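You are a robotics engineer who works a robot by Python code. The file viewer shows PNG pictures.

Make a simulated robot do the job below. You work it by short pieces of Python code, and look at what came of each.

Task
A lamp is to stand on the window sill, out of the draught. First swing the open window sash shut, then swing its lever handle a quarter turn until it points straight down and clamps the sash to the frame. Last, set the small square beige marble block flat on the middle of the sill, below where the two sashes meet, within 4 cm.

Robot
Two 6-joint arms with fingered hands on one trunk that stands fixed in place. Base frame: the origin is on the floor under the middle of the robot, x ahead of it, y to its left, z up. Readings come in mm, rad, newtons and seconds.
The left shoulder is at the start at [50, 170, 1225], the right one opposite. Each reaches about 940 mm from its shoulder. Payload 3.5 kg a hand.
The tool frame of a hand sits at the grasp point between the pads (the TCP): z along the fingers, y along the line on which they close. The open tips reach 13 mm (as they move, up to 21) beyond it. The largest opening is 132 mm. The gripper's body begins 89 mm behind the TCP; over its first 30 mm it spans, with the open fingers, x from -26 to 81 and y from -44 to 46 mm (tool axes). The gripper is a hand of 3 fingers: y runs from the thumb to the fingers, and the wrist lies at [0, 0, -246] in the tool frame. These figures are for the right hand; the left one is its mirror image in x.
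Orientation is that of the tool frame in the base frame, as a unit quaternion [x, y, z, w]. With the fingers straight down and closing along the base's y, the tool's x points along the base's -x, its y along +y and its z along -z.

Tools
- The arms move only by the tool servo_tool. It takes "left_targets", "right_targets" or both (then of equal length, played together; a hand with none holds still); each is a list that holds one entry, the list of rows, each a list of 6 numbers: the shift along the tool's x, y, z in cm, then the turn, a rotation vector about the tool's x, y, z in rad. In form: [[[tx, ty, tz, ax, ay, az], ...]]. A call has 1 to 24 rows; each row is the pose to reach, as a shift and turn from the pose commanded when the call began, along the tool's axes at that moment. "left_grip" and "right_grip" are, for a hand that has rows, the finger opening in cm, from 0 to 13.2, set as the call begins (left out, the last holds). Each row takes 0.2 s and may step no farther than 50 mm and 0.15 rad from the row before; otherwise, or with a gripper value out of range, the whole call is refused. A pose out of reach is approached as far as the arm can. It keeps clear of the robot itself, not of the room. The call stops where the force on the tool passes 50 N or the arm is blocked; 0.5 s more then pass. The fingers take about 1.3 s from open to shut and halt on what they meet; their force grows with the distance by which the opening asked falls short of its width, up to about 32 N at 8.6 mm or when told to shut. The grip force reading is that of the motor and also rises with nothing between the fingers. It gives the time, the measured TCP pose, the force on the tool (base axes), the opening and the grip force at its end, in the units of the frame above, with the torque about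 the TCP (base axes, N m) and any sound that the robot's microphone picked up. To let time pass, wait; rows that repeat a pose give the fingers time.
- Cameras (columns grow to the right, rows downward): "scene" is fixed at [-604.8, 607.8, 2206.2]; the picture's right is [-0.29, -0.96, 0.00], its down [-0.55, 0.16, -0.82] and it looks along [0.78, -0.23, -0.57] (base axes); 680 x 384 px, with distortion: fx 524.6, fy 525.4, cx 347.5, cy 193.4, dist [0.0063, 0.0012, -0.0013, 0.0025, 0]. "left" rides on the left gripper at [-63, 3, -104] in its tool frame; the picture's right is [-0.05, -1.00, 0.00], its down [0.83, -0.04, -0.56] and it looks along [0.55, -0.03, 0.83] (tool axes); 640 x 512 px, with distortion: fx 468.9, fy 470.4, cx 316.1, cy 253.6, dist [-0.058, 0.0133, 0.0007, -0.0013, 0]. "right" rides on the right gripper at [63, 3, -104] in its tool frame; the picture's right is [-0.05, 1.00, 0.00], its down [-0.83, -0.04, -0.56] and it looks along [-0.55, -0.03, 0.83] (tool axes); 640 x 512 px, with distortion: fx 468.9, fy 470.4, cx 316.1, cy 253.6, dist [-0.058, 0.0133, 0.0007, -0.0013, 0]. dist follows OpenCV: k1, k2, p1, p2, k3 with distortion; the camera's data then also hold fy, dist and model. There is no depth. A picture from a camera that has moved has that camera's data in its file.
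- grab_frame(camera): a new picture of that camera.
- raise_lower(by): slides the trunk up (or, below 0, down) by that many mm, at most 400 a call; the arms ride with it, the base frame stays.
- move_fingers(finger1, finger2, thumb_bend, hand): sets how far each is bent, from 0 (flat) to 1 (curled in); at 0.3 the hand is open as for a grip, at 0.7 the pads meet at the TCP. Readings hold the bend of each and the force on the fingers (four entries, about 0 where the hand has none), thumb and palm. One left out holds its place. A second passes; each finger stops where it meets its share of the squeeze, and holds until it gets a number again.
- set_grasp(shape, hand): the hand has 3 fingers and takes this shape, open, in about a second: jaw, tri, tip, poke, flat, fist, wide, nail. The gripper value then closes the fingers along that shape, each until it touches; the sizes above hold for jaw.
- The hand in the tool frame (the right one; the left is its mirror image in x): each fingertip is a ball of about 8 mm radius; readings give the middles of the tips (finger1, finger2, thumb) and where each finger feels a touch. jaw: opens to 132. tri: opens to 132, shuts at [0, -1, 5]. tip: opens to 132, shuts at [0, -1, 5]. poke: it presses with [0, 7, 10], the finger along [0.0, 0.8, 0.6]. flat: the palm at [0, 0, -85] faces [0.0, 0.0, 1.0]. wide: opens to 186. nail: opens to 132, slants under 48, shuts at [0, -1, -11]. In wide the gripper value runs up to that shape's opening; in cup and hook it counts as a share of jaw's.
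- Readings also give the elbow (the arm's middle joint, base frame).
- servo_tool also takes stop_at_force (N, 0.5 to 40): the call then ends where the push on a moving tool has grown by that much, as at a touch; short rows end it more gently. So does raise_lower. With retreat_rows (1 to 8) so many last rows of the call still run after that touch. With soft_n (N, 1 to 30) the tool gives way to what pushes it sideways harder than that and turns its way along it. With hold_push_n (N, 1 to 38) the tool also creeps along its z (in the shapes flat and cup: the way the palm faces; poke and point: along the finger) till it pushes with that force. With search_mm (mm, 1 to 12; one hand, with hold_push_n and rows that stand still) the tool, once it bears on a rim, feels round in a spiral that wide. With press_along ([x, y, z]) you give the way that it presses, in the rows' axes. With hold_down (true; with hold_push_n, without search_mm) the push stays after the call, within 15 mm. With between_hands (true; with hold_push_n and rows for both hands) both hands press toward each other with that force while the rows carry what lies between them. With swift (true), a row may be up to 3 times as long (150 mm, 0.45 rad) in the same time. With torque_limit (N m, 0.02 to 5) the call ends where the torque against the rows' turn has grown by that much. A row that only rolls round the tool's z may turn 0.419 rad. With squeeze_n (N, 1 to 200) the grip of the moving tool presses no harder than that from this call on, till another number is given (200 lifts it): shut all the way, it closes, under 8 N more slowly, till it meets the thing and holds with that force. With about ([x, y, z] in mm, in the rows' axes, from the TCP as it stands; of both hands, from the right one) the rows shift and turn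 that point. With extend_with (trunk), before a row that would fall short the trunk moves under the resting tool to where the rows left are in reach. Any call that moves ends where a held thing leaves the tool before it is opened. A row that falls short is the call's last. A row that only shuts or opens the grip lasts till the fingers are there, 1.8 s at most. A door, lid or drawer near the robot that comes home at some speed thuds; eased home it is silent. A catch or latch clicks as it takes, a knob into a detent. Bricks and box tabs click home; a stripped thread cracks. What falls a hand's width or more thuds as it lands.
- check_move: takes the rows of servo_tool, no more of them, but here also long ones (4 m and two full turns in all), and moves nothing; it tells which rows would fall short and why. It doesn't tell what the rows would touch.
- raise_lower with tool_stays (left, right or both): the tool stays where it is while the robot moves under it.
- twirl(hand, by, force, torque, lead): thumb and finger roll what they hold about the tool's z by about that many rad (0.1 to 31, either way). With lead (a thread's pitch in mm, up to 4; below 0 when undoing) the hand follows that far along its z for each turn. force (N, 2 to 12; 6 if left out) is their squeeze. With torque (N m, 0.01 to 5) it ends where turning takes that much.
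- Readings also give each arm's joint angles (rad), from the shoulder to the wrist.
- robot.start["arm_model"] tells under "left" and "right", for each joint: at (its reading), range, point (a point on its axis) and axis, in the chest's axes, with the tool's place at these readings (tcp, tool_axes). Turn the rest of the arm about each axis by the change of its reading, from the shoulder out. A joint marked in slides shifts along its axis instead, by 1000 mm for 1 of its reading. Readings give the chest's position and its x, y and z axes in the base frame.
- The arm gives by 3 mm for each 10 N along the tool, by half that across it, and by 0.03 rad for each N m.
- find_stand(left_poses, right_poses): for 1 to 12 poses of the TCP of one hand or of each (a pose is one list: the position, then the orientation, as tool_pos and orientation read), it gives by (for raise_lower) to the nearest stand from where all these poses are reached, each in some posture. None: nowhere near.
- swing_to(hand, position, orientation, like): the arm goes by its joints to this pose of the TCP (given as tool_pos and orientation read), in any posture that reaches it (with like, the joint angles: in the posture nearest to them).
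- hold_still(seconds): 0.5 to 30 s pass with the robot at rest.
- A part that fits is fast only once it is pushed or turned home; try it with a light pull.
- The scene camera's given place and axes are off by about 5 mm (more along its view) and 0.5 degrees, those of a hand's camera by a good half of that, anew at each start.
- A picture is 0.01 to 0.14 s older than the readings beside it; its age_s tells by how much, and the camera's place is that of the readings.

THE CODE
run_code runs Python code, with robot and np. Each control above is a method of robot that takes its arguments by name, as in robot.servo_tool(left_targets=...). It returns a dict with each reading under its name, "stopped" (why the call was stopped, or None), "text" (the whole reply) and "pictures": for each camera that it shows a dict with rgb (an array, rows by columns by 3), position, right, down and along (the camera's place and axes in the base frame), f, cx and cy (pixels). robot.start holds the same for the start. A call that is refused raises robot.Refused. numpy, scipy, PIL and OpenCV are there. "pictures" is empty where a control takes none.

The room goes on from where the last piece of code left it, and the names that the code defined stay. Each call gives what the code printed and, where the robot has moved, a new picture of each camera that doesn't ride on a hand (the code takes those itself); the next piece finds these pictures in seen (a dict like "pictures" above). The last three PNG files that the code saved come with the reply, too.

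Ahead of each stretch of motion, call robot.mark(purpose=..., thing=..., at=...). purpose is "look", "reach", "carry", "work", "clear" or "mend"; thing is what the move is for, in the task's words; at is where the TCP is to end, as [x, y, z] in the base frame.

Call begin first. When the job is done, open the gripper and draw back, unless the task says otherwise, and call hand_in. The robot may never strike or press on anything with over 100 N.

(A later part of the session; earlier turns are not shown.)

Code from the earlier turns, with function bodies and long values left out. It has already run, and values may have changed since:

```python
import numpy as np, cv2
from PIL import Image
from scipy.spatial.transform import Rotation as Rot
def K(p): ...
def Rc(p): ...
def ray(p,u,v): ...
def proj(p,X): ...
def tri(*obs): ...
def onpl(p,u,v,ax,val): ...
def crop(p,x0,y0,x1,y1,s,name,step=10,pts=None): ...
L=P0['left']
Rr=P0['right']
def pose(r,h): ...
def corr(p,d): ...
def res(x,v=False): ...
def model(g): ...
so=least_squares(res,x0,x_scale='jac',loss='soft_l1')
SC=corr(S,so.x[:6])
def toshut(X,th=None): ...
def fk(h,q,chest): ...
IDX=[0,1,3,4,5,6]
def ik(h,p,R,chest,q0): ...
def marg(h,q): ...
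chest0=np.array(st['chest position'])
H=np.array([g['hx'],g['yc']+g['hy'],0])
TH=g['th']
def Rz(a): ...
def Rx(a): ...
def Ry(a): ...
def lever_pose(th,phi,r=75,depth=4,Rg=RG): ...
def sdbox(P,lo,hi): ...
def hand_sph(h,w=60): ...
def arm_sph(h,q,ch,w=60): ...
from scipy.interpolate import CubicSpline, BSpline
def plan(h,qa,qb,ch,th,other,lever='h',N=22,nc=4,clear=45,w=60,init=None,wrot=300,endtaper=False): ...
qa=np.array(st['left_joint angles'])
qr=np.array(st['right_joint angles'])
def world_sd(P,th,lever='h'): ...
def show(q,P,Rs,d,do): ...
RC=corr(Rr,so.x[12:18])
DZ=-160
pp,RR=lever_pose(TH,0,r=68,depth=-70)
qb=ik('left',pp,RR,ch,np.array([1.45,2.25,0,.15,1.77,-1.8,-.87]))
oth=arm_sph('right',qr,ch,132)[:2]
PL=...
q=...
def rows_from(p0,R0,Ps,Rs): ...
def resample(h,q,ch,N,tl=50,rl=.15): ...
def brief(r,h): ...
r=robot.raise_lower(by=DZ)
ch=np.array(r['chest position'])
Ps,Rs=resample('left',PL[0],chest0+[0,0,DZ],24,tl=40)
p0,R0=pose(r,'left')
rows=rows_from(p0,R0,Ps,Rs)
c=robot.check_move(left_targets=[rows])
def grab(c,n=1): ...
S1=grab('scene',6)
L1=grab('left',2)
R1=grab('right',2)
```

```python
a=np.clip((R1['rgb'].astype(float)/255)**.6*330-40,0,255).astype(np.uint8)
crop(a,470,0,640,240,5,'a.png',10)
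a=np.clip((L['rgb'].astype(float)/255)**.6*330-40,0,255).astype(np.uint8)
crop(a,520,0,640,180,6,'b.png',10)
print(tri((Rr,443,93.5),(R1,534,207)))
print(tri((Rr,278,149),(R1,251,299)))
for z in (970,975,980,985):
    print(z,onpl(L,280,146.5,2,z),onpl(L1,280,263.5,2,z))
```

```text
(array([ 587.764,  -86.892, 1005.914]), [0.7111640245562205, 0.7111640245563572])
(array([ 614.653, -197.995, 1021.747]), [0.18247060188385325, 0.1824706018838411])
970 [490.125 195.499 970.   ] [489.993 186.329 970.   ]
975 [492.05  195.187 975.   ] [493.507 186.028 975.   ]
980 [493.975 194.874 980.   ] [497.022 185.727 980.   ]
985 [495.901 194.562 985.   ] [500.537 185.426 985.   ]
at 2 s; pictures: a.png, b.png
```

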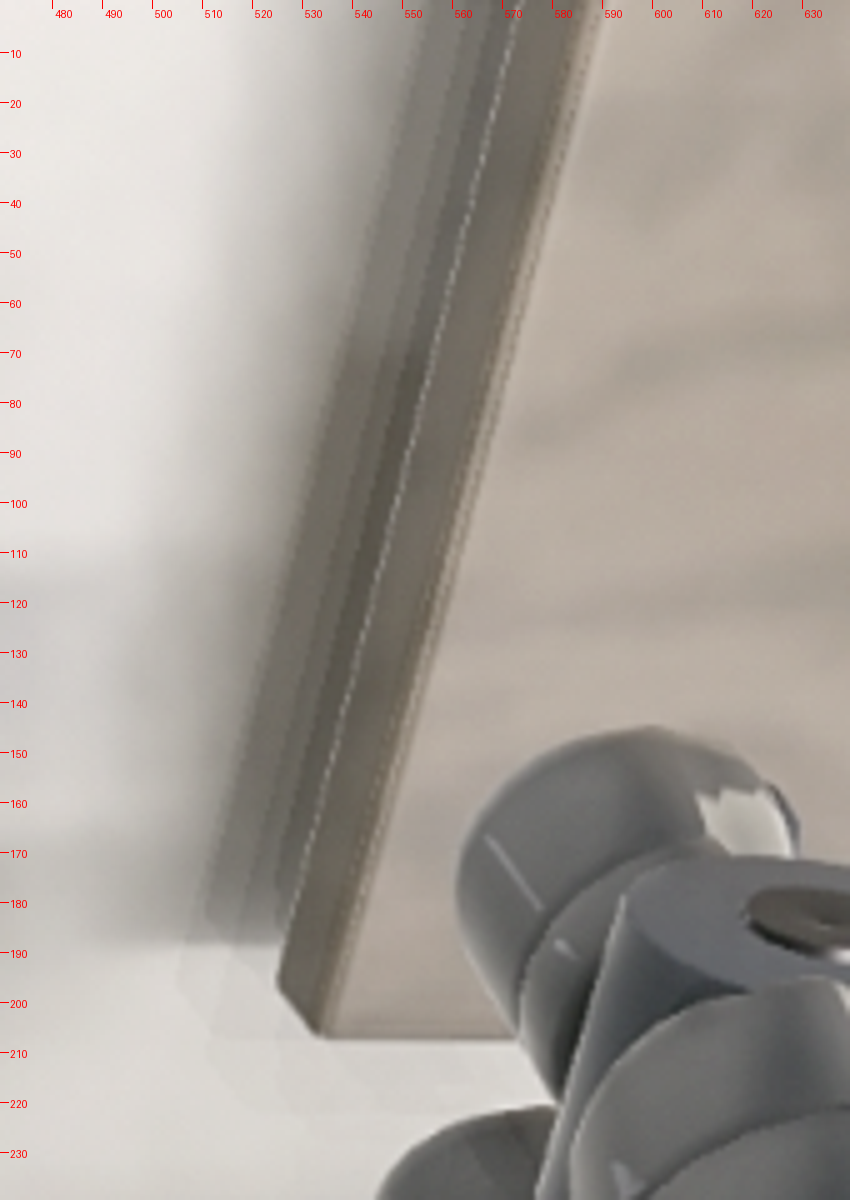

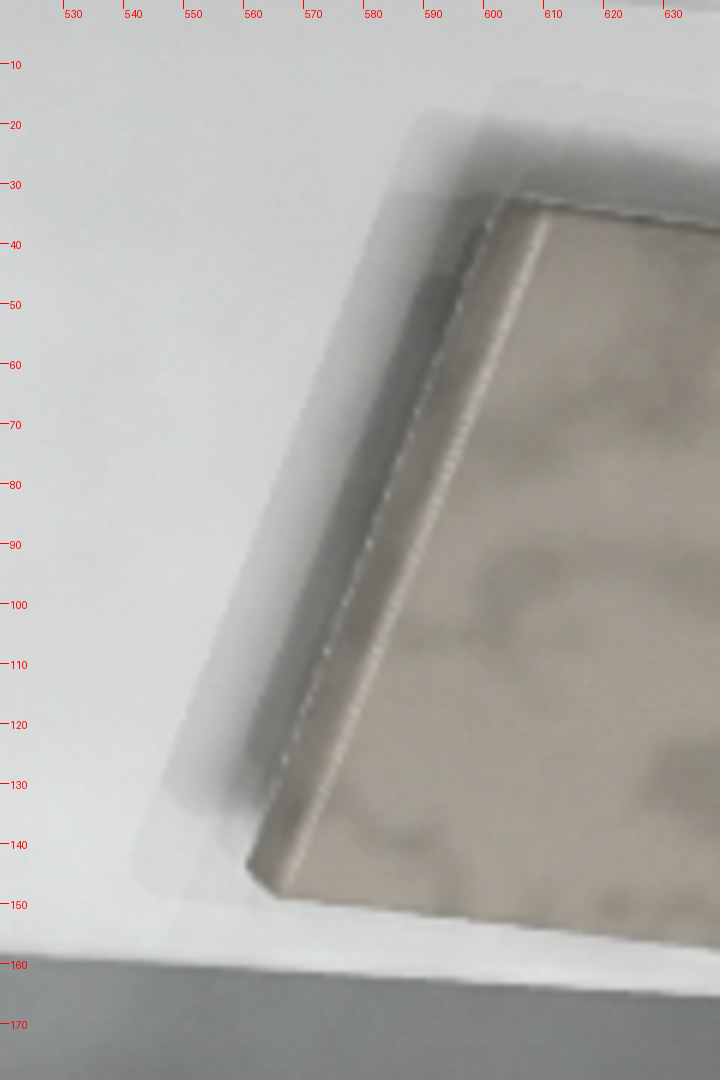

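```python
CMD={}
def go(h,Ps,Rs,base=None,grip=None,**kw):
    p0,R0=base if base is not None else CMD[h]
    a={h+'_targets':[rows_from(p0,R0,Ps,Rs)]}
    if grip is not None: a[h+'_grip']=grip
    r=robot.servo_tool(**a,**kw)
    CMD[h]=(np.array(Ps[-1]),np.array(Rs[-1])) if not r['stopped'] else pose(r,h)
    brief(r,h); p,R=pose(r,h); print('  err',p-Ps[-1],Rot.from_matrix(R@Rs[-1].T).as_rotvec())
    return r
r=go('left',Ps,Rs,base=(p0,R0),grip=6.0)
L2=grab('left',2); Image.fromarray(L2['rgb']).resize((1280,1024),Image.BICUBIC).save('a.png')
```

```text
t 8.3 stopped None | pos [317.5, 497.3, 1412.2] quat [0.595, 0.381, 0.382, 0.596] F [0.5, 0.2, 0.0] M [0.04, 0.01, -0.03] w 59.2 gf 0.1 
 q [1.47, 2.251, 0.0, 0.136, 1.785, -1.824, -0.864] chest [1.2, -0.8, 1062.0] ff [0.1, 0.0, 0.0, 0.0, 0.0, 0.1]
  > left joints allow a turn about the tool's z of: [2.094, -3.84]
  err [-6.409 -0.283  0.2  ] [-0.    -0.002  0.003]
at 8 s; pictures: scene, a.png
```

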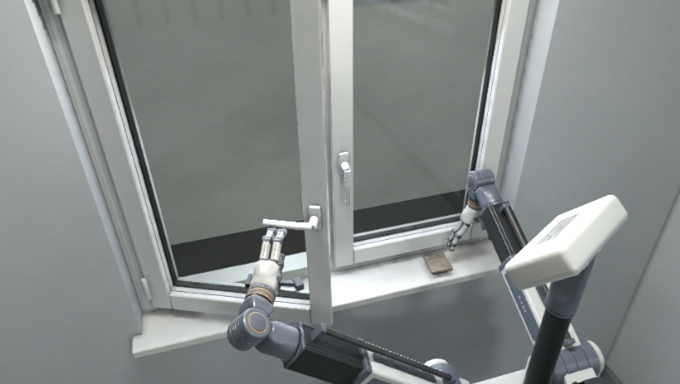

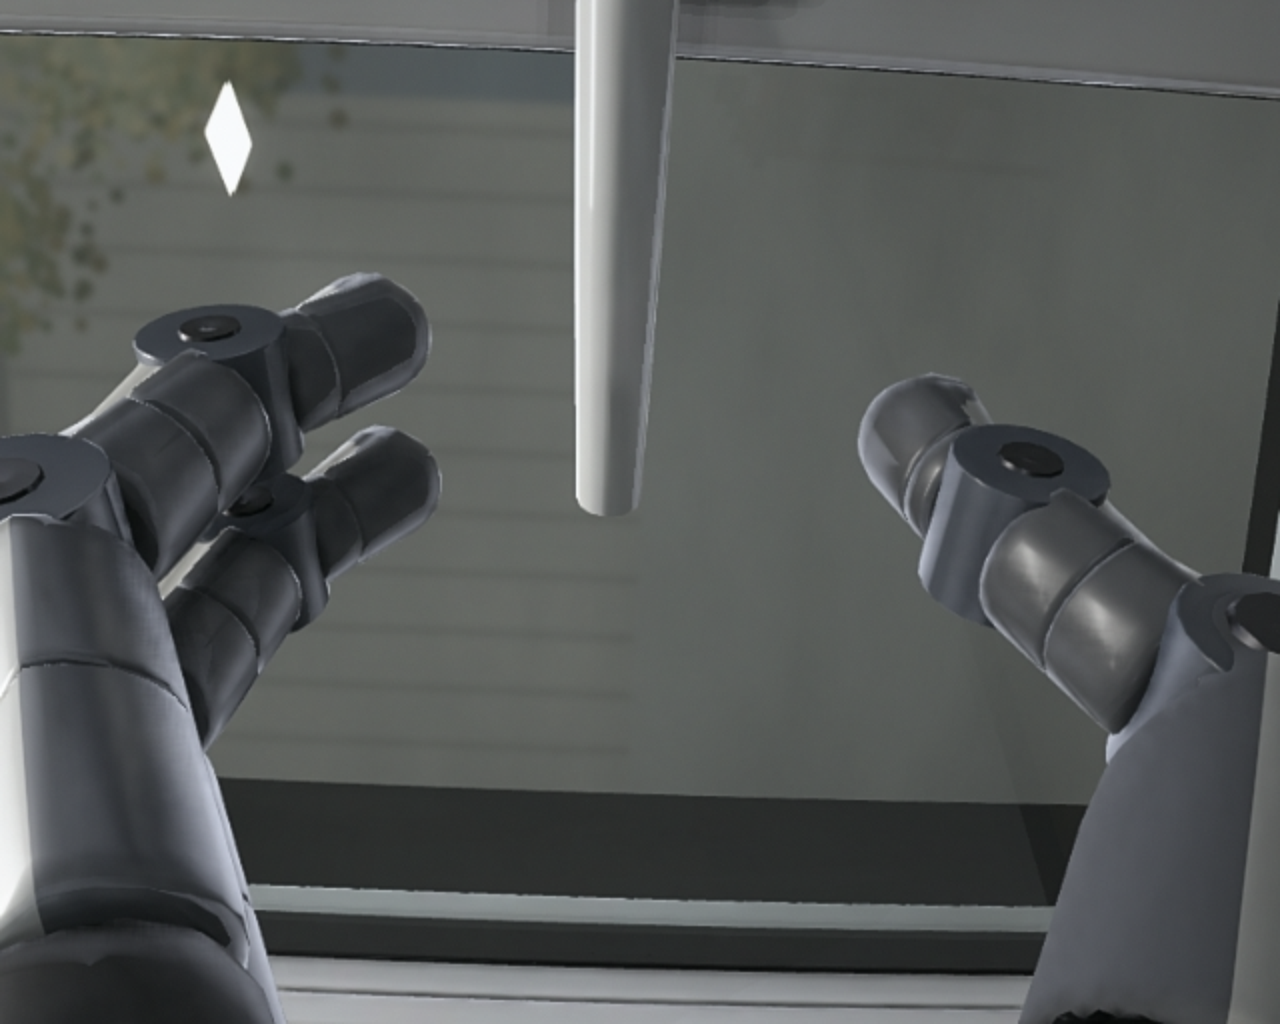

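```python
S2=grab('scene',6)
p,R=pose(r,'left'); T=np.array([p+R@np.array(t) for t in r['left_fingertips']]); print(T,r['left_fingertips'])
crop(S2,250,195,335,265,12,'a.png',5,proj(SC,T))
print('tip',tri((SC,262.5,221.3),(L2,303.5,252)))
X,_=tri((SC,262.5,221.3),(L2,303.5,252)); print(toshut(X))
for nm,uv in [('tipL',(288,248)),('tipR',(319.5,250)),('rootL',(287,1)),('rootR',(339,1)),('stile1',(0,16.5)),('stile2',(280,25.5)),('stile3',(639,48.5))]:
    o,d=ray(L2,*uv); o=toshut(o); d=Rz(TH)@d
    print(nm,[ (o+d*(x-o[0])/d[0]).round(1) for x in ((568,574,580) if 'stile' not in nm else (616,622))])
print('fingertips in cam',proj(L2,T))
```

```text
[[ 317.405  484.116 1450.506]
 [ 327.691  505.032 1450.317]
 [ 320.624  495.771 1372.707]] [[-12.0, 38.3, 5.5], [11.3, 38.1, 6.1], [-0.1, -39.5, 3.4]]
tip (array([ 413.111,  517.505, 1415.478]), [0.058899352390931775, 0.058899352390826054])
[ 576.552  464.588 1415.478]
tipL [array([ 568. ,  457.1, 1422.4]), array([ 574. ,  461. , 1422.6]), array([ 580. ,  464.9, 1422.9])]
tipR [array([ 568. ,  457.4, 1408.5]), array([ 574. ,  461.4, 1408.2]), array([ 580. ,  465.3, 1408. ])]
rootL [array([ 568. ,  359.9, 1424.4]), array([ 574. ,  360.5, 1424.8]), array([ 580. ,  361. , 1425.1])]
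rootR [array([ 568. ,  359. , 1407.3]), array([ 574. ,  359.6, 1407. ]), array([ 580. ,  360.1, 1406.7])]
stile1 [array([ 616. ,  374.7, 1551.7]), array([ 622. ,  375.6, 1555.4])]
stile2 [array([ 616. ,  374.1, 1429.8]), array([ 622. ,  374.9, 1430.2])]
stile3 [array([ 616. ,  373.1, 1268.2]), array([ 622. ,  373.9, 1264.2])]
fingertips in cam [[167.402 172.884]
 [178.822 249.391]
 [465.142 231.281]]
at 8 s; pictures: a.png
```

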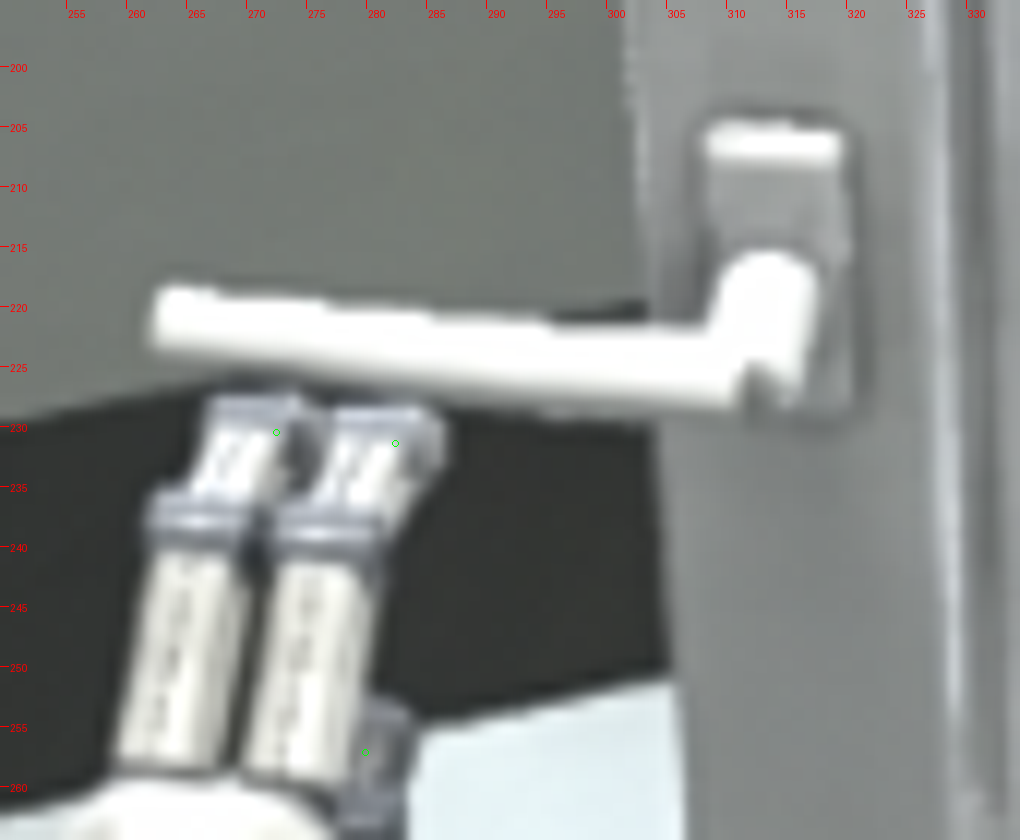

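```python
from scipy.spatial.transform import Slerp
AX=np.array([574.5,341,1415.5])
def line(pa,Ra,pb,Rb,fr):
    sl=Slerp([0,1],Rot.from_matrix([Ra,Rb])); return [pa+(pb-pa)*f for f in fr],[sl(f).as_matrix() for f in fr]
pg,Rg_=lever_pose(TH,0,r=68,depth=1.5); print(pg)
pa,Ra=pose(r,'left')
robot.mark(purpose='reach',thing='lever handle of the open window sash',at=[float(v) for v in pg])
r=go('left',*line(pa,Ra,pg,Rg_,[.22,.52,.78,.94,1]),base=(pa,Ra))
L3=grab('left',2); Image.fromarray(L3['rgb']).resize((1280,1024),Image.BICUBIC).save('a.png')
```

```text
[ 389.233  467.303 1415.5  ]
t 9.6 stopped None | pos [393.0, 464.1, 1414.9] quat [0.596, 0.38, 0.38, 0.597] F [0.4, -0.7, -0.2] M [-0.03, -0.02, -0.02] w 59.2 gf 0.0 
 q [1.279, 2.272, 0.0, 0.126, 1.665, -1.679, -0.864] chest [1.3, -0.8, 1062.0] ff [0.0, 0.1, 0.0, 0.0, 0.0, 0.1]
  > left joints allow a turn about the tool's z of: [2.094, -3.84]
  err [ 3.767 -3.203 -0.6  ] [-0.001 -0.001 -0.002]
at 10 s; pictures: scene, a.png
```

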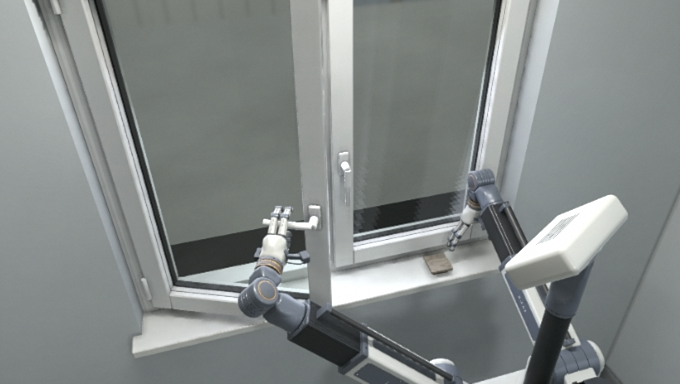

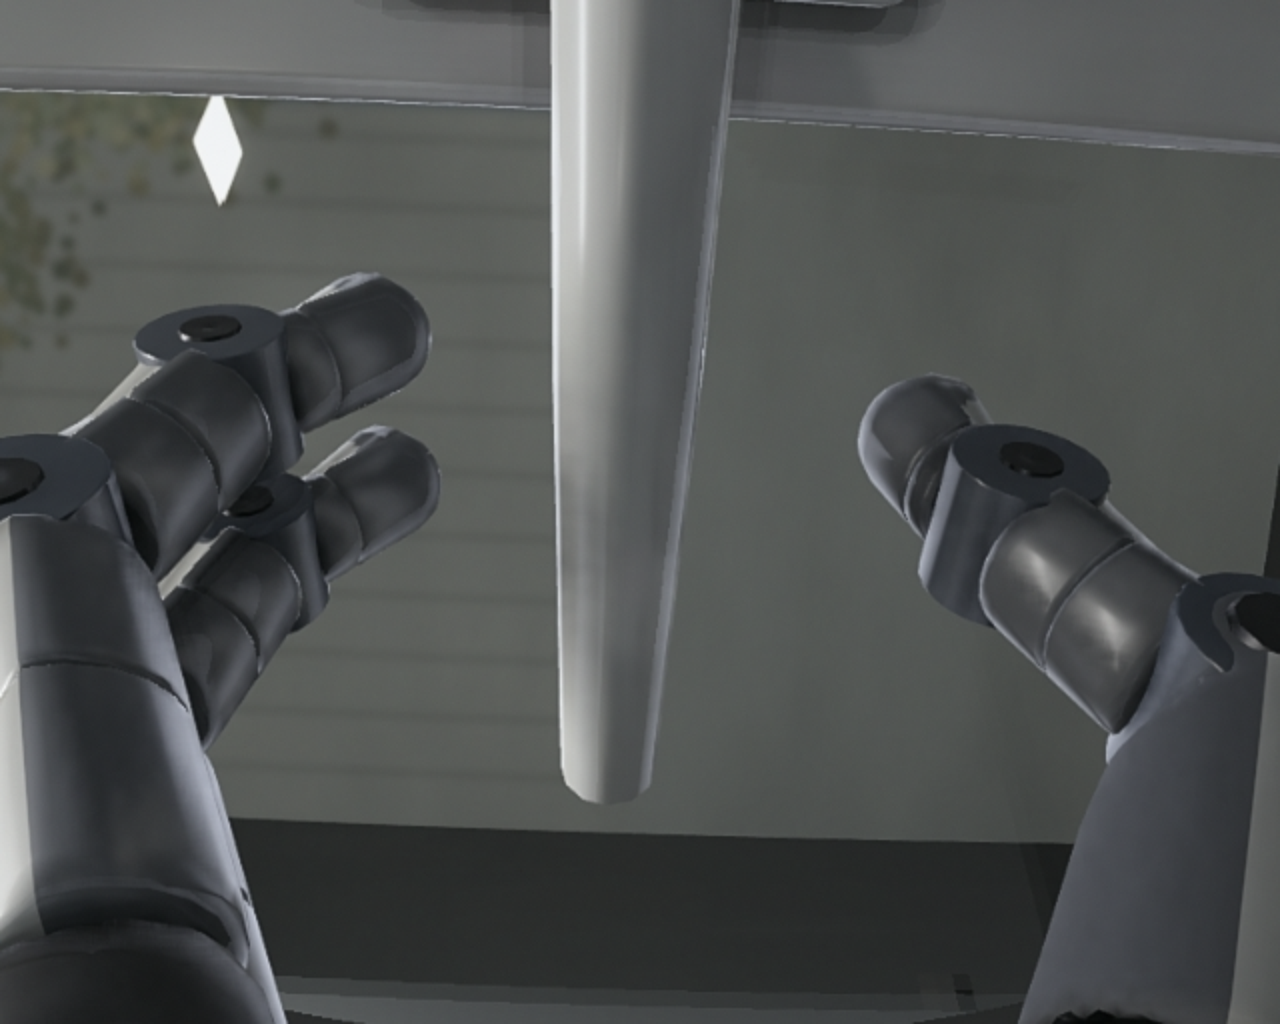

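```python
p,R=pose(r,'left')
X,e=tri((L2,303.5,256.5),(L3,303.5,400.5)); print(X,e,toshut(X),'tool',R.T@(X-p))
X,e=tri((SC,262.5,221.3),(L3,303.5,394)); print(X,e,toshut(X),'tool',R.T@(X-p))
X,e=tri((L2,280,25.5),(L3,270,53)); 
print(L3['position'], p+R@np.array([-63,3,-104]))
for nm,uv in [('stile1',(0,45.5)),('stile2',(275,54)),('stile3',(639,76.5)),('rose',(410,2))]:
    o,d=ray(L3,*uv); o=toshut(o); d=Rz(TH)@d
    print(nm,[ (o+d*(x-o[0])/d[0]).round(1) for x in (606,616,622)])
print(toshut(p))
```

```text
[ 404.335  518.128 1415.635] [0.22479287966828412, 0.22479287966851869] [ 568.327  461.464 1415.635] tool [ 53.756   0.791 -12.561]
[ 410.967  518.394 1416.359] [0.9048586824412924, 0.9048586824412803] [ 574.232  464.493 1416.359] tool [56.798  1.511 -6.662]
[ 273.5  453.8 1417.8] [ 272.116  450.962 1417.824]
stile1 [array([ 606. ,  372.8, 1499.7]), array([ 616. ,  374.7, 1506. ]), array([ 622. ,  375.9, 1509.8])]
stile2 [array([ 606. ,  372.3, 1427.4]), array([ 616. ,  374.2, 1428.1]), array([ 622. ,  375.3, 1428.6])]
stile3 [array([ 606. ,  371.7, 1328.6]), array([ 616. ,  373.5, 1321.7]), array([ 622. ,  374.6, 1317.6])]
rose [array([ 606. ,  358.2, 1394.1]), array([ 616. ,  359. , 1392.2]), array([ 622. ,  359.4, 1391.1])]
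[ 580.765  407.678 1414.9  ]
at 10 s; pictures: none, as the robot has not moved
```

```python
r=robot.servo_tool(left_targets=[[[0,0.08,-0.6,0,0,0],[0,0.08,-0.9,0,0,0]]],left_grip=3.2); brief(r,'left')
p,R=pose(r,'left'); print(toshut(p),r['left_fingertips'])
if abs(toshut(p)[0]-571.5)<3.5:
    r=robot.servo_tool(left_targets=[[[0,0,0,0,0,0]]],left_grip=0); brief(r,'left')
    p,R=pose(r,'left'); print(toshut(p),r['left_fingertips'])
L4=grab('left',2); Image.fromarray(L4['rgb']).resize((1280,1024),Image.BICUBIC).save('a.png')
```

```text
t 10.5 stopped None | pos [385.1, 470.0, 1414.7] quat [0.596, 0.38, 0.38, 0.597] F [0.5, -0.4, 0.1] M [0.01, 0.0, 0.04] w 32.5 gf 0.0 
 q [1.3, 2.272, 0.0, 0.127, 1.679, -1.695, -0.864] chest [1.3, -0.8, 1062.0] ff [0.0, 0.0, 0.0, 0.0, 0.0, 0.0]
  > left joints allow a turn about the tool's z of: [2.094, -3.84]
[ 571.116  409.709 1414.7  ] [[-12.2, 20.5, 4.6], [12.2, 20.1, 4.6], [0.3, -19.8, 2.3]]
t 12.4 stopped stopped in row 1 (left hand): the held thing left the tool; the commanded pose is now the measured one | pos [384.2, 468.7, 1415.1] quat [0.597, 0.381, 0.379, 0.596] F [0.0, 0.2, 0.0] M [-0.02, 0.0, 0.01] w 0.0 gf 19.7 
 q [1.302, 2.272, 0.0, 0.127, 1.679, -1.7, -0.86] chest [1.2, -0.8, 1062.0] ff [0.0, 0.0, 0.1, 0.1, 0.1, 0.0]
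  > left joints allow a turn about the tool's z of: [2.094, -3.84]
  > stopped in row 1 (left hand): the held thing left the tool; the commanded pose is now the measured one
[ 570.847  408.151 1415.1  ] [[-12.4, 5.9, 5.2], [12.6, 7.5, 5.6], [0.2, -4.2, 3.4]]
at 12 s; pictures: scene, a.png
```

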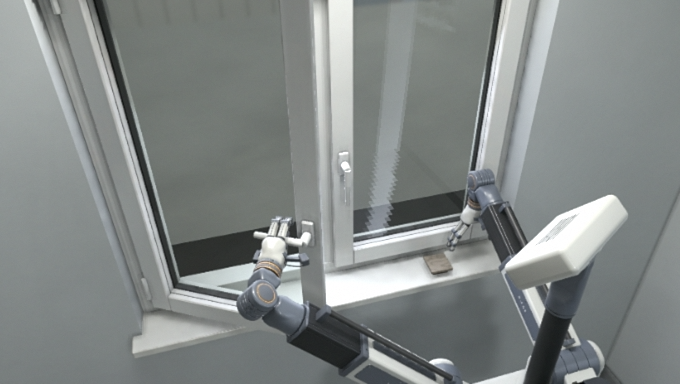

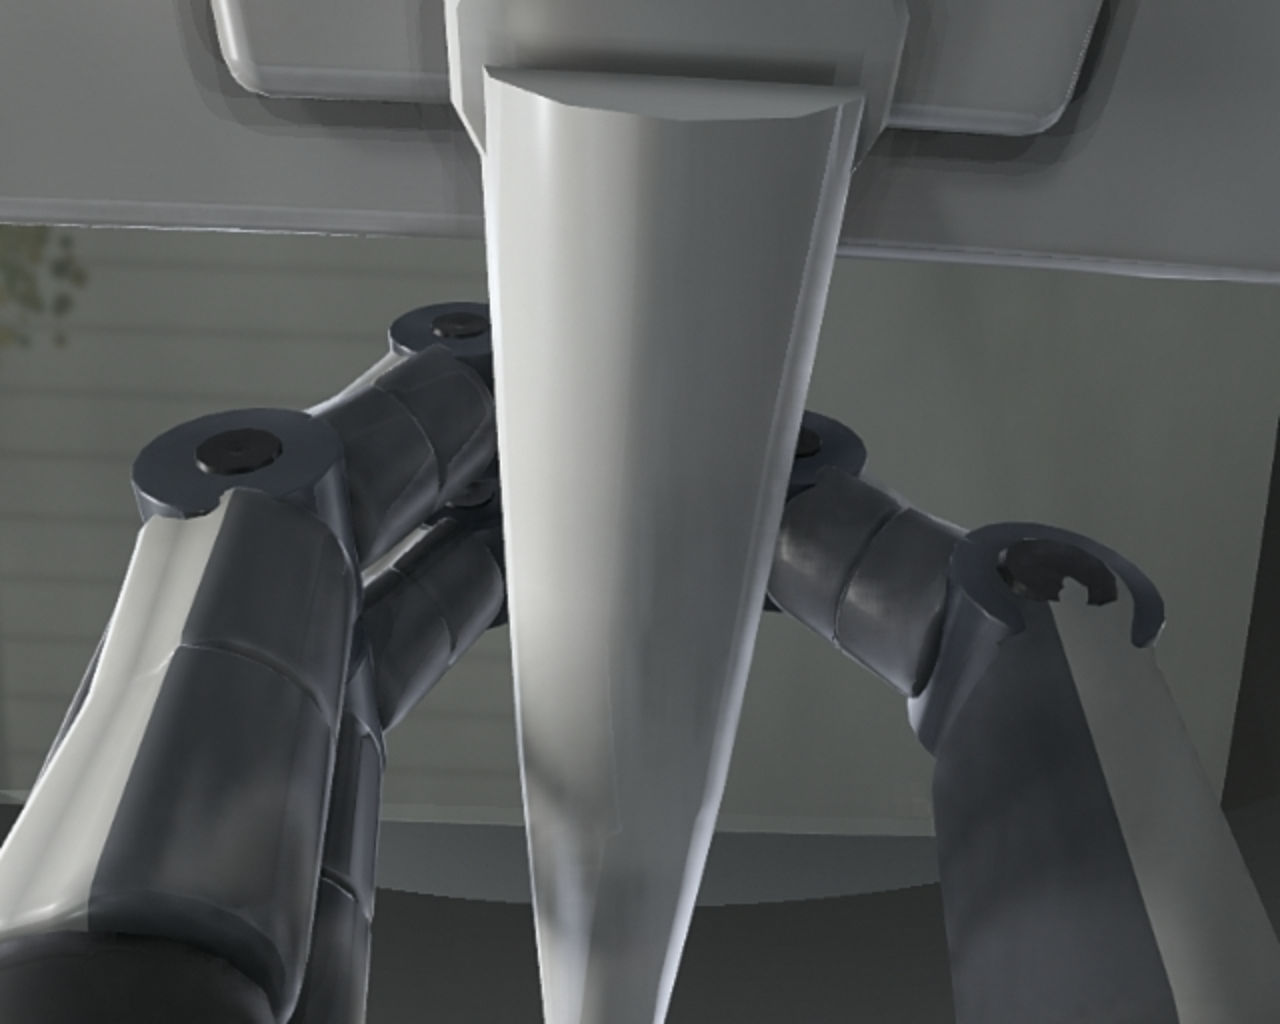

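```python
S4=grab('scene',6)
crop(S4,240,205,335,275,11,'a.png',5); crop(S4,140,280,340,350,6,'b.png',10)
# silhouette edges of the bar
def edges(p,v,u0,u1,side):
    gimg=p['rgb'].astype(float).mean(2)[v-1:v+2].mean(0); d=np.gradient(gimg)[u0:u1]*side; i=int(np.argmax(d)); 
    i=min(max(i,1),len(d)-2); return u0+i+.5*(d[i-1]-d[i+1])/(d[i-1]-2*d[i]+d[i+1])
E={}
E['L2']=[(v,edges(L2,v,282,292,1),edges(L2,v,int(339-v*.077)-3,int(339-v*.077)+5,-1)) for v in (40,80,120,160,200,235)]
E['L3']=[(v,edges(L3,v,271,284,1),edges(L3,v,int(370-v*.112)-3,int(370-v*.112)+5,-1)) for v in (80,130,180,230,280,330,370)]
E['L4']=[(v,edges(L4,v,int(240+v*.058)-6,int(240+v*.058)+6,1),edges(L4,v,int(443-v*.212)-5,int(443-v*.212)+6,-1)) for v in (140,180,280,330,380,480)]
for k in E: print(k,np.round(E[k],1).tolist())
for th in (.5,.52,.53,.54,.55):
    o,d=ray(L4,320,125); o=toshut(o,th); d=Rz(th)@d
    print(th,(o+d*(616-o[0])/d[0]).round(1), proj(SC,H+Rz(-th)@(np.array([606.5,341,1447.4])-H)),proj(SC,H+Rz(-th)@(np.array([616.5,309.7,1017.6])-H)),proj(SC,H+Rz(-th)@(np.array([576,464.5,1415.5])-H)))
```

```text
L2 [[40.0, 287.0, 336.2], [80.0, 286.9, 333.8], [120.0, 286.8, 330.4], [160.0, 286.9, 327.8], [200.0, 287.1, 324.6], [235.0, 287.4, 320.7]]
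L3 [[80.0, 275.1, 359.9], [130.0, 275.4, 357.0], [180.0, 275.8, 352.1], [230.0, 276.6, 343.9], [280.0, 277.7, 338.2], [330.0, 278.8, 332.1], [370.0, 279.5, 327.1]]
L4 [[140.0, 243.6, 414.6], [180.0, 246.1, 406.5], [280.0, 252.1, 385.6], [330.0, 255.5, 375.1], [380.0, 258.9, 364.4], [480.0, 268.7, 339.4]]
0.5 [ 616.   384.8 1415.6] [[310.684 216.015]] [[329.465 335.038]] [[258.155 228.024]]
0.52 [ 616.   380.8 1415.8] [[309.421 218.669]] [[328.538 338.09 ]] [[256.683 230.044]]
0.53 [ 616.   378.7 1416. ] [[308.751 220.004]] [[328.042 339.625]] [[255.92  231.056]]
0.54 [ 616.   376.6 1416.1] [[308.056 221.345]] [[327.524 341.165]] [[255.137 232.07 ]]
0.55 [ 616.   374.4 1416.3] [[307.335 222.691]] [[326.984 342.711]] [[254.335 233.086]]
at 12 s; pictures: a.png, b.png
```

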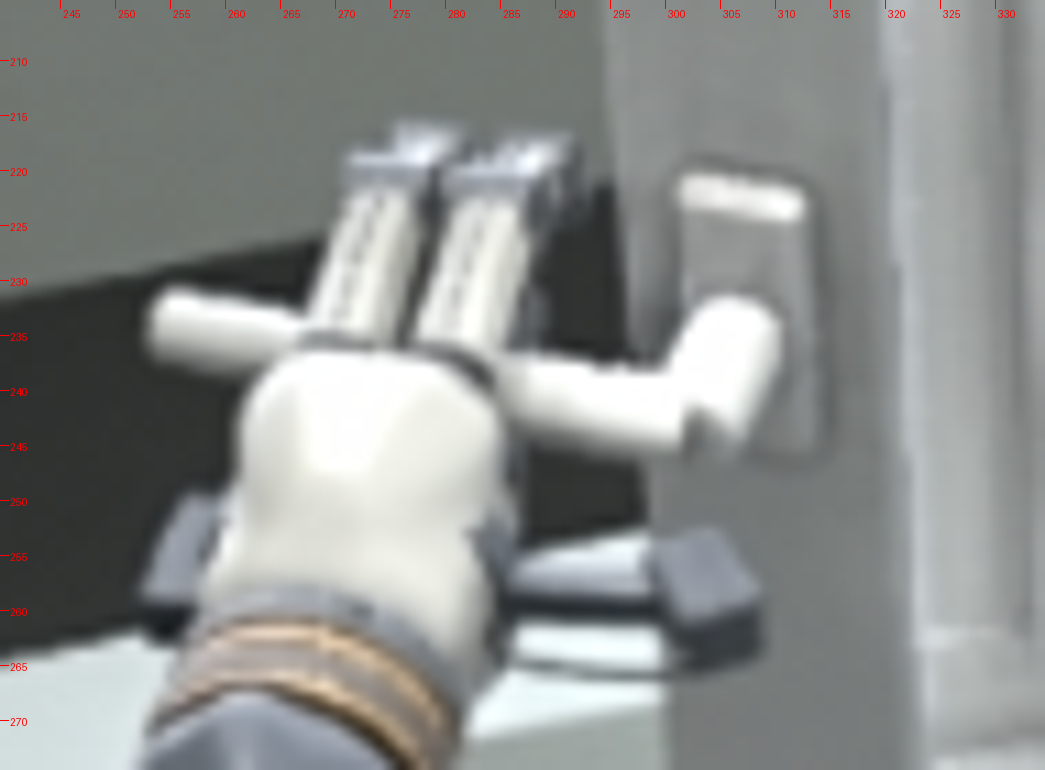

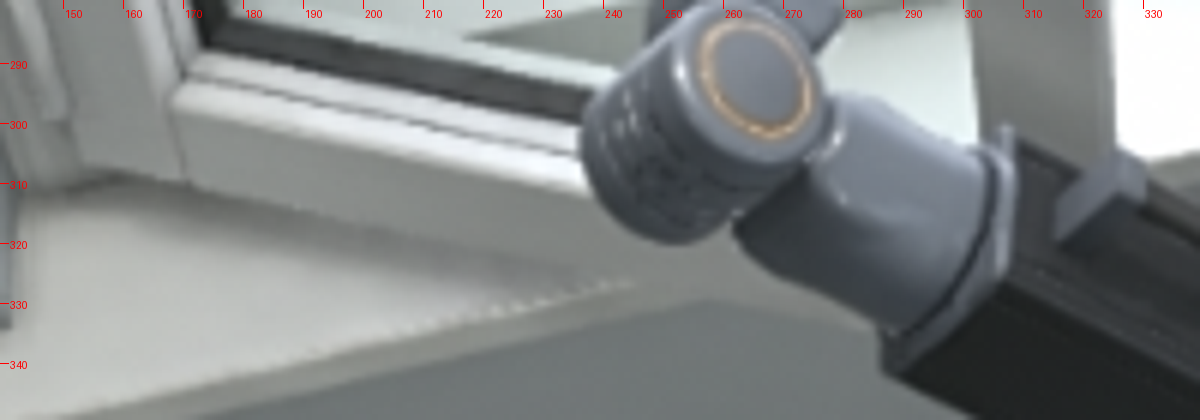

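```python
TH2=0.552
cams={'L2':(L2,TH),'L3':(L3,TH),'L4':(L4,TH2)}
for x in (564,568,572,576):
    print('x',x)
    for k,(pc,th) in cams.items():
        out=[]
        for v,a,b in E[k]:
            pts=[]
            for u in(a,b):
                o,d=ray(pc,u,v); o=toshut(o,th); d=Rz(th)@d; pts.append(o+d*(x-o[0])/d[0])
            out.append((round((pts[0][1]+pts[1][1])/2),round(pts[0][2]-pts[1][2],1),round((pts[0][2]+pts[1][2])/2,1)))
        print('  ',k,[tuple(map(float,o)) for o in out])
for nm,uv in [('endL',(242.5,33.5)),('endR',(432,48.5)),('bulge',(345,60)),('hubL',(223.5,15)),('hubR',(453,15)),('roseTop',(107,1)),('roseTopCorner',(125,47)),('roseBotCorner',(520,66)),('roseBot',(551,1))]:
    o,d=ray(L4,*uv); o=toshut(o,TH2); d=Rz(TH2)@d
    print(nm,[ (o+d*(x-o[0])/d[0]).round(1) for x in ((562,568,574,580) if 'rose' not in nm else (606,616))])
```

```text
x 564
   L2 [(371.0, 16.5, 1415.8), (384.0, 16.4, 1415.7), (398.0, 15.9, 1415.7), (414.0, 15.6, 1415.5), (431.0, 15.1, 1415.4), (448.0, 14.0, 1415.6)]
   L3 [(369.0, 15.3, 1416.6), (378.0, 15.6, 1416.3), (388.0, 15.5, 1416.3), (400.0, 14.5, 1416.5), (413.0, 14.0, 1416.5), (429.0, 13.4, 1416.4), (444.0, 12.8, 1416.4)]
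   L4 [(351.0, 14.3, 1417.0), (355.0, 14.3, 1417.0), (367.0, 14.1, 1417.0), (375.0, 14.0, 1416.9), (385.0, 13.8, 1416.9), (415.0, 12.3, 1416.9)]
x 568
   L2 [(372.0, 16.9, 1415.8), (385.0, 16.8, 1415.7), (400.0, 16.3, 1415.7), (416.0, 16.0, 1415.5), (433.0, 15.5, 1415.4), (450.0, 14.4, 1415.6)]
   L3 [(369.0, 16.0, 1416.5), (379.0, 16.3, 1416.3), (390.0, 16.2, 1416.2), (402.0, 15.2, 1416.5), (416.0, 14.7, 1416.4), (433.0, 14.0, 1416.4), (448.0, 13.4, 1416.4)]
   L4 [(353.0, 15.9, 1416.8), (357.0, 15.9, 1416.8), (371.0, 15.7, 1416.8), (380.0, 15.5, 1416.7), (391.0, 15.4, 1416.7), (424.0, 13.7, 1416.6)]
x 572
   L2 [(372.0, 17.2, 1415.8), (386.0, 17.2, 1415.7), (401.0, 16.7, 1415.7), (417.0, 16.4, 1415.5), (435.0, 15.8, 1415.4), (452.0, 14.7, 1415.6)]
   L3 [(370.0, 16.7, 1416.5), (381.0, 17.0, 1416.2), (392.0, 16.9, 1416.1), (405.0, 15.9, 1416.4), (419.0, 15.3, 1416.3), (437.0, 14.6, 1416.3), (452.0, 13.9, 1416.3)]
   L4 [(355.0, 17.5, 1416.6), (360.0, 17.5, 1416.6), (375.0, 17.2, 1416.5), (385.0, 17.1, 1416.5), (397.0, 16.9, 1416.5), (433.0, 15.0, 1416.4)]
x 576
   L2 [(373.0, 17.6, 1415.8), (387.0, 17.5, 1415.7), (402.0, 17.1, 1415.7), (419.0, 16.7, 1415.5), (437.0, 16.2, 1415.4), (455.0, 15.0, 1415.6)]
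   L3 [(371.0, 17.4, 1416.4), (382.0, 17.7, 1416.1), (394.0, 17.6, 1416.1), (407.0, 16.5, 1416.3), (422.0, 15.9, 1416.3), (440.0, 15.2, 1416.2), (457.0, 14.5, 1416.3)]
   L4 [(357.0, 19.1, 1416.4), (362.0, 19.0, 1416.3), (379.0, 18.8, 1416.3), (389.0, 18.6, 1416.3), (403.0, 18.4, 1416.2), (443.0, 16.4, 1416.2)]
endL [array([ 562. ,  342.3, 1423.6]), array([ 568. ,  344. , 1424.4]), array([ 574. ,  345.6, 1425.2]), array([ 580. ,  347.3, 1426.1])]
endR [array([ 562. ,  342.6, 1410.4]), array([ 568. ,  344.3, 1408.9]), array([ 574. ,  346. , 1407.4]), array([ 580. ,  347.7, 1405.9])]
bulge [array([ 562. ,  343.7, 1416.4]), array([ 568. ,  345.7, 1416. ]), array([ 574. ,  347.6, 1415.5]), array([ 580. ,  349.5, 1415.1])]
hubL [array([ 562. ,  341.2, 1424.8]), array([ 568. ,  342.6, 1425.9]), array([ 574. ,  344.1, 1426.9]), array([ 580. ,  345.5, 1428. ])]
hubR [array([ 562. ,  340.3, 1409.4]), array([ 568. ,  341.6, 1407.7]), array([ 574. ,  342.9, 1406. ]), array([ 580. ,  344.2, 1404.4])]
roseTop [array([ 606. ,  350.5, 1450.2]), array([ 616. ,  352.7, 1454.2])]
roseTopCorner [array([ 606. ,  357.3, 1448.8]), array([ 616. ,  360.4, 1452.6])]
roseBotCorner [array([ 606. ,  356.8, 1384.2]), array([ 616. ,  359.9, 1379.7])]
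roseBot [array([ 606. ,  346.7, 1382.5]), array([ 616. ,  348.5, 1377.8])]
at 12 s; pictures: none, as the robot has not moved
```

```python
AX=np.array([572,341,1416.])
ch=np.array(r['chest position']); q=np.array(r['left_joint angles'])
pa,Ra=pose(r,'left')
pb,Rb=lever_pose(TH2-.02,0,r=68,depth=0); pb=lever_pose(TH2,0,r=68,depth=-20)[0]
print(pb,ik('left',pb,Rb,ch,q)); 
Ps,Rs=line(pa,Ra,pb,Rb,[.08,.28,.55,.8,.95,1])
for p_,R_ in zip(Ps,Rs):
    Cc,rad,_,_=arm_sph('left',ik('left',p_,R_,ch,q),ch,36); print(toshut(p_,TH2),(world_sd(Cc,TH2)-rad)[8:].round())
print(robot.check_move(left_targets=[rows_from(pa,Ra,Ps,Rs)])['text'])
robot.mark(purpose='mend',thing='lever handle of the open window sash',at=[float(v) for v in pb])
r=go('left',Ps,Rs,base=(pa,Ra),grip=3.6)
p,R=pose(r,'left'); print(toshut(p,TH2))
L5=grab('left',2); Image.fromarray(L5['rgb']).resize((1280,1024),Image.BICUBIC).save('a.png')
```

```text
[ 323.962  509.173 1416.   ] [ 1.439  2.216  0.     0.167  1.819 -1.887 -0.885]
[ 618.714  406.357 1415.172] [ 13.  19.  45.  75. 136. 183. 157. 139. 116. 119.]
[ 604.211  406.931 1415.352] [ 27.  35.  61.  90. 151. 185. 161. 144. 124. 132.]
[ 584.632  407.707 1415.595] [ 47.  56.  82. 110. 171. 187. 166. 151. 137. 149.]
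[ 566.503  408.425 1415.82 ] [ 65.  76. 101. 128. 189. 189. 171. 157. 148. 165.]
[ 555.626  408.856 1415.955] [ 76.  88. 113. 139. 200. 190. 174. 161. 155. 175.]
[ 552.  409. 1416.] [ 80.  92. 117. 143. 204. 191. 175. 163. 158. 178.]
every row is in reach
left fingertips at the last pose, as now bent (base frame): [[323.0, 497.0, 1422.0], [335.0, 518.0, 1423.0], [327.0, 508.0, 1412.0]]
t 14.1 stopped None | pos [323.7, 510.4, 1414.0] quat [0.614, 0.349, 0.353, 0.613] F [0.3, -0.4, 0.6] M [0.0, -0.02, -0.01] w 35.9 gf 0.0 
 q [1.44, 2.215, 0.0, 0.166, 1.822, -1.888, -0.892] chest [1.0, 1.0, 1062.8] ff [0.0, 0.1, 0.0, 0.0, 0.1, 0.1]
  > left joints allow a turn about the tool's z of: [2.094, -3.84]
  err [-0.262  1.227 -2.   ] [ 0.004 -0.004  0.001]
[ 551.134  409.908 1414.   ]
at 14 s; pictures: scene, a.png
```

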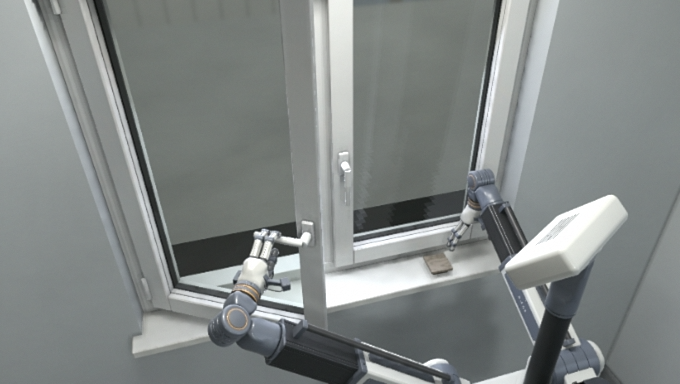

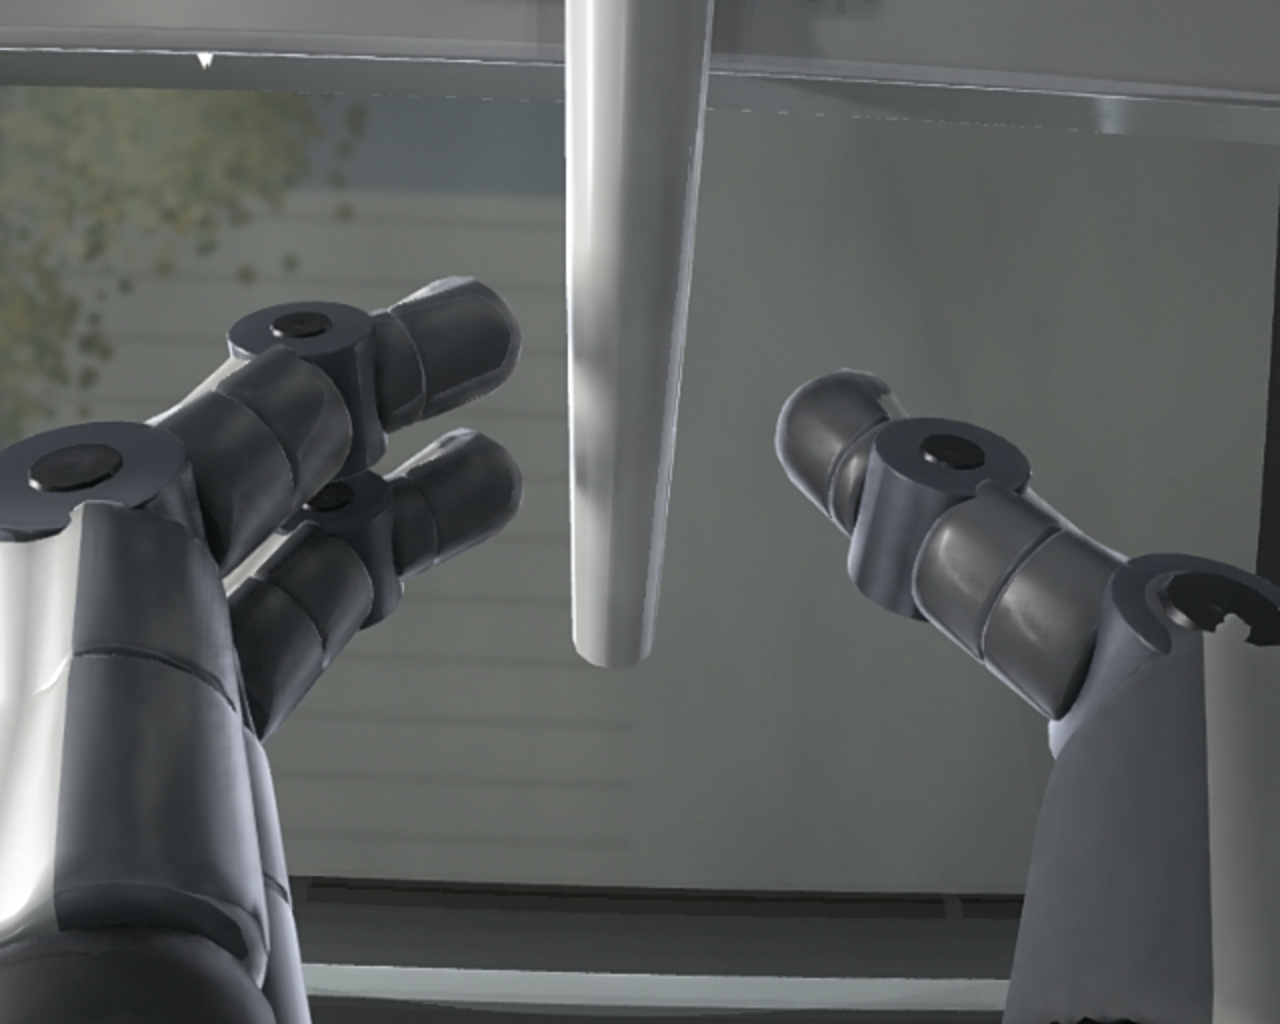

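```python
AX=np.array([572,341,1416.3])
pa,Ra=pose(r,'left')
n=18; w=np.minimum(1,np.minimum((np.arange(n)+.35)/5,(n-np.arange(n)-.4)/4.5)); w[0]=.05; w[1]=.17; fr=np.cumsum(w)/w.sum()
tha=TH2+9/455; thb=0.035
Ps=[];Rs=[]
for f in fr:
    th=tha+(thb-tha)*f
    Ps.append(lever_pose(th,0,r=68,depth=-12)[0]); Rs.append(lever_pose(th-.04*(1-f),0)[1])
print(np.linalg.norm(np.diff(np.vstack([pa,Ps]),axis=0),axis=1).round(1))
print(robot.check_move(left_targets=[rows_from(pa,Ra,Ps,Rs)])['text'])
robot.mark(purpose='work',thing='open window sash',at=[560,409,1416])
r=go('left',Ps,Rs,base=(pa,Ra),grip=0.9)
p,R=pose(r,'left'); print(toshut(p,thb),r['left_fingertips'])
L6=grab('left',2); Image.fromarray(L6['rgb']).resize((1280,1024),Image.BICUBIC).save('a.png')
S6=grab('scene',4); crop(S6,270,130,380,290,7,'b.png',10)
```

```text
[ 2.5  3.2  8.8 12.5 16.3 18.7 18.7 18.7 18.7 18.7 18.7 18.7 18.7 18.7
 14.9 10.8  6.6  2.5]
every row is in reach
left fingertips at the last pose, as now bent (base frame): [[550.0, 399.0, 1443.0], [550.0, 423.0, 1444.0], [549.0, 411.0, 1391.0]]
t 18.4 stopped stopped in row 18 (left hand): the held thing left the tool; the commanded pose is now the measured one | pos [545.8, 410.4, 1416.4] quat [0.509, 0.492, 0.489, 0.51] F [0.0, 0.5, 0.3] M [-0.02, 0.03, -0.01] w 8.7 gf 0.2 
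 q [0.787, 2.36, 0.0, 0.08, 0.99, -1.073, -0.625] chest [1.2, 0.7, 1062.8] ff [0.1, 0.3, 0.0, 0.0, 0.0, 0.0]
  > left joints allow a turn about the tool's z of: [2.269, -3.491]
  > stopped in row 18 (left hand): the held thing left the tool; the commanded pose is now the measured one
  err [ 1.606 -0.796  0.1  ] [-0.004  0.002 -0.003]
[ 561.633  408.261 1416.4  ] [[-12.1, 12.9, 4.0], [11.5, 11.5, 4.6], [-0.5, -13.0, 3.8]]
at 18 s; pictures: scene, a.png, b.png
```

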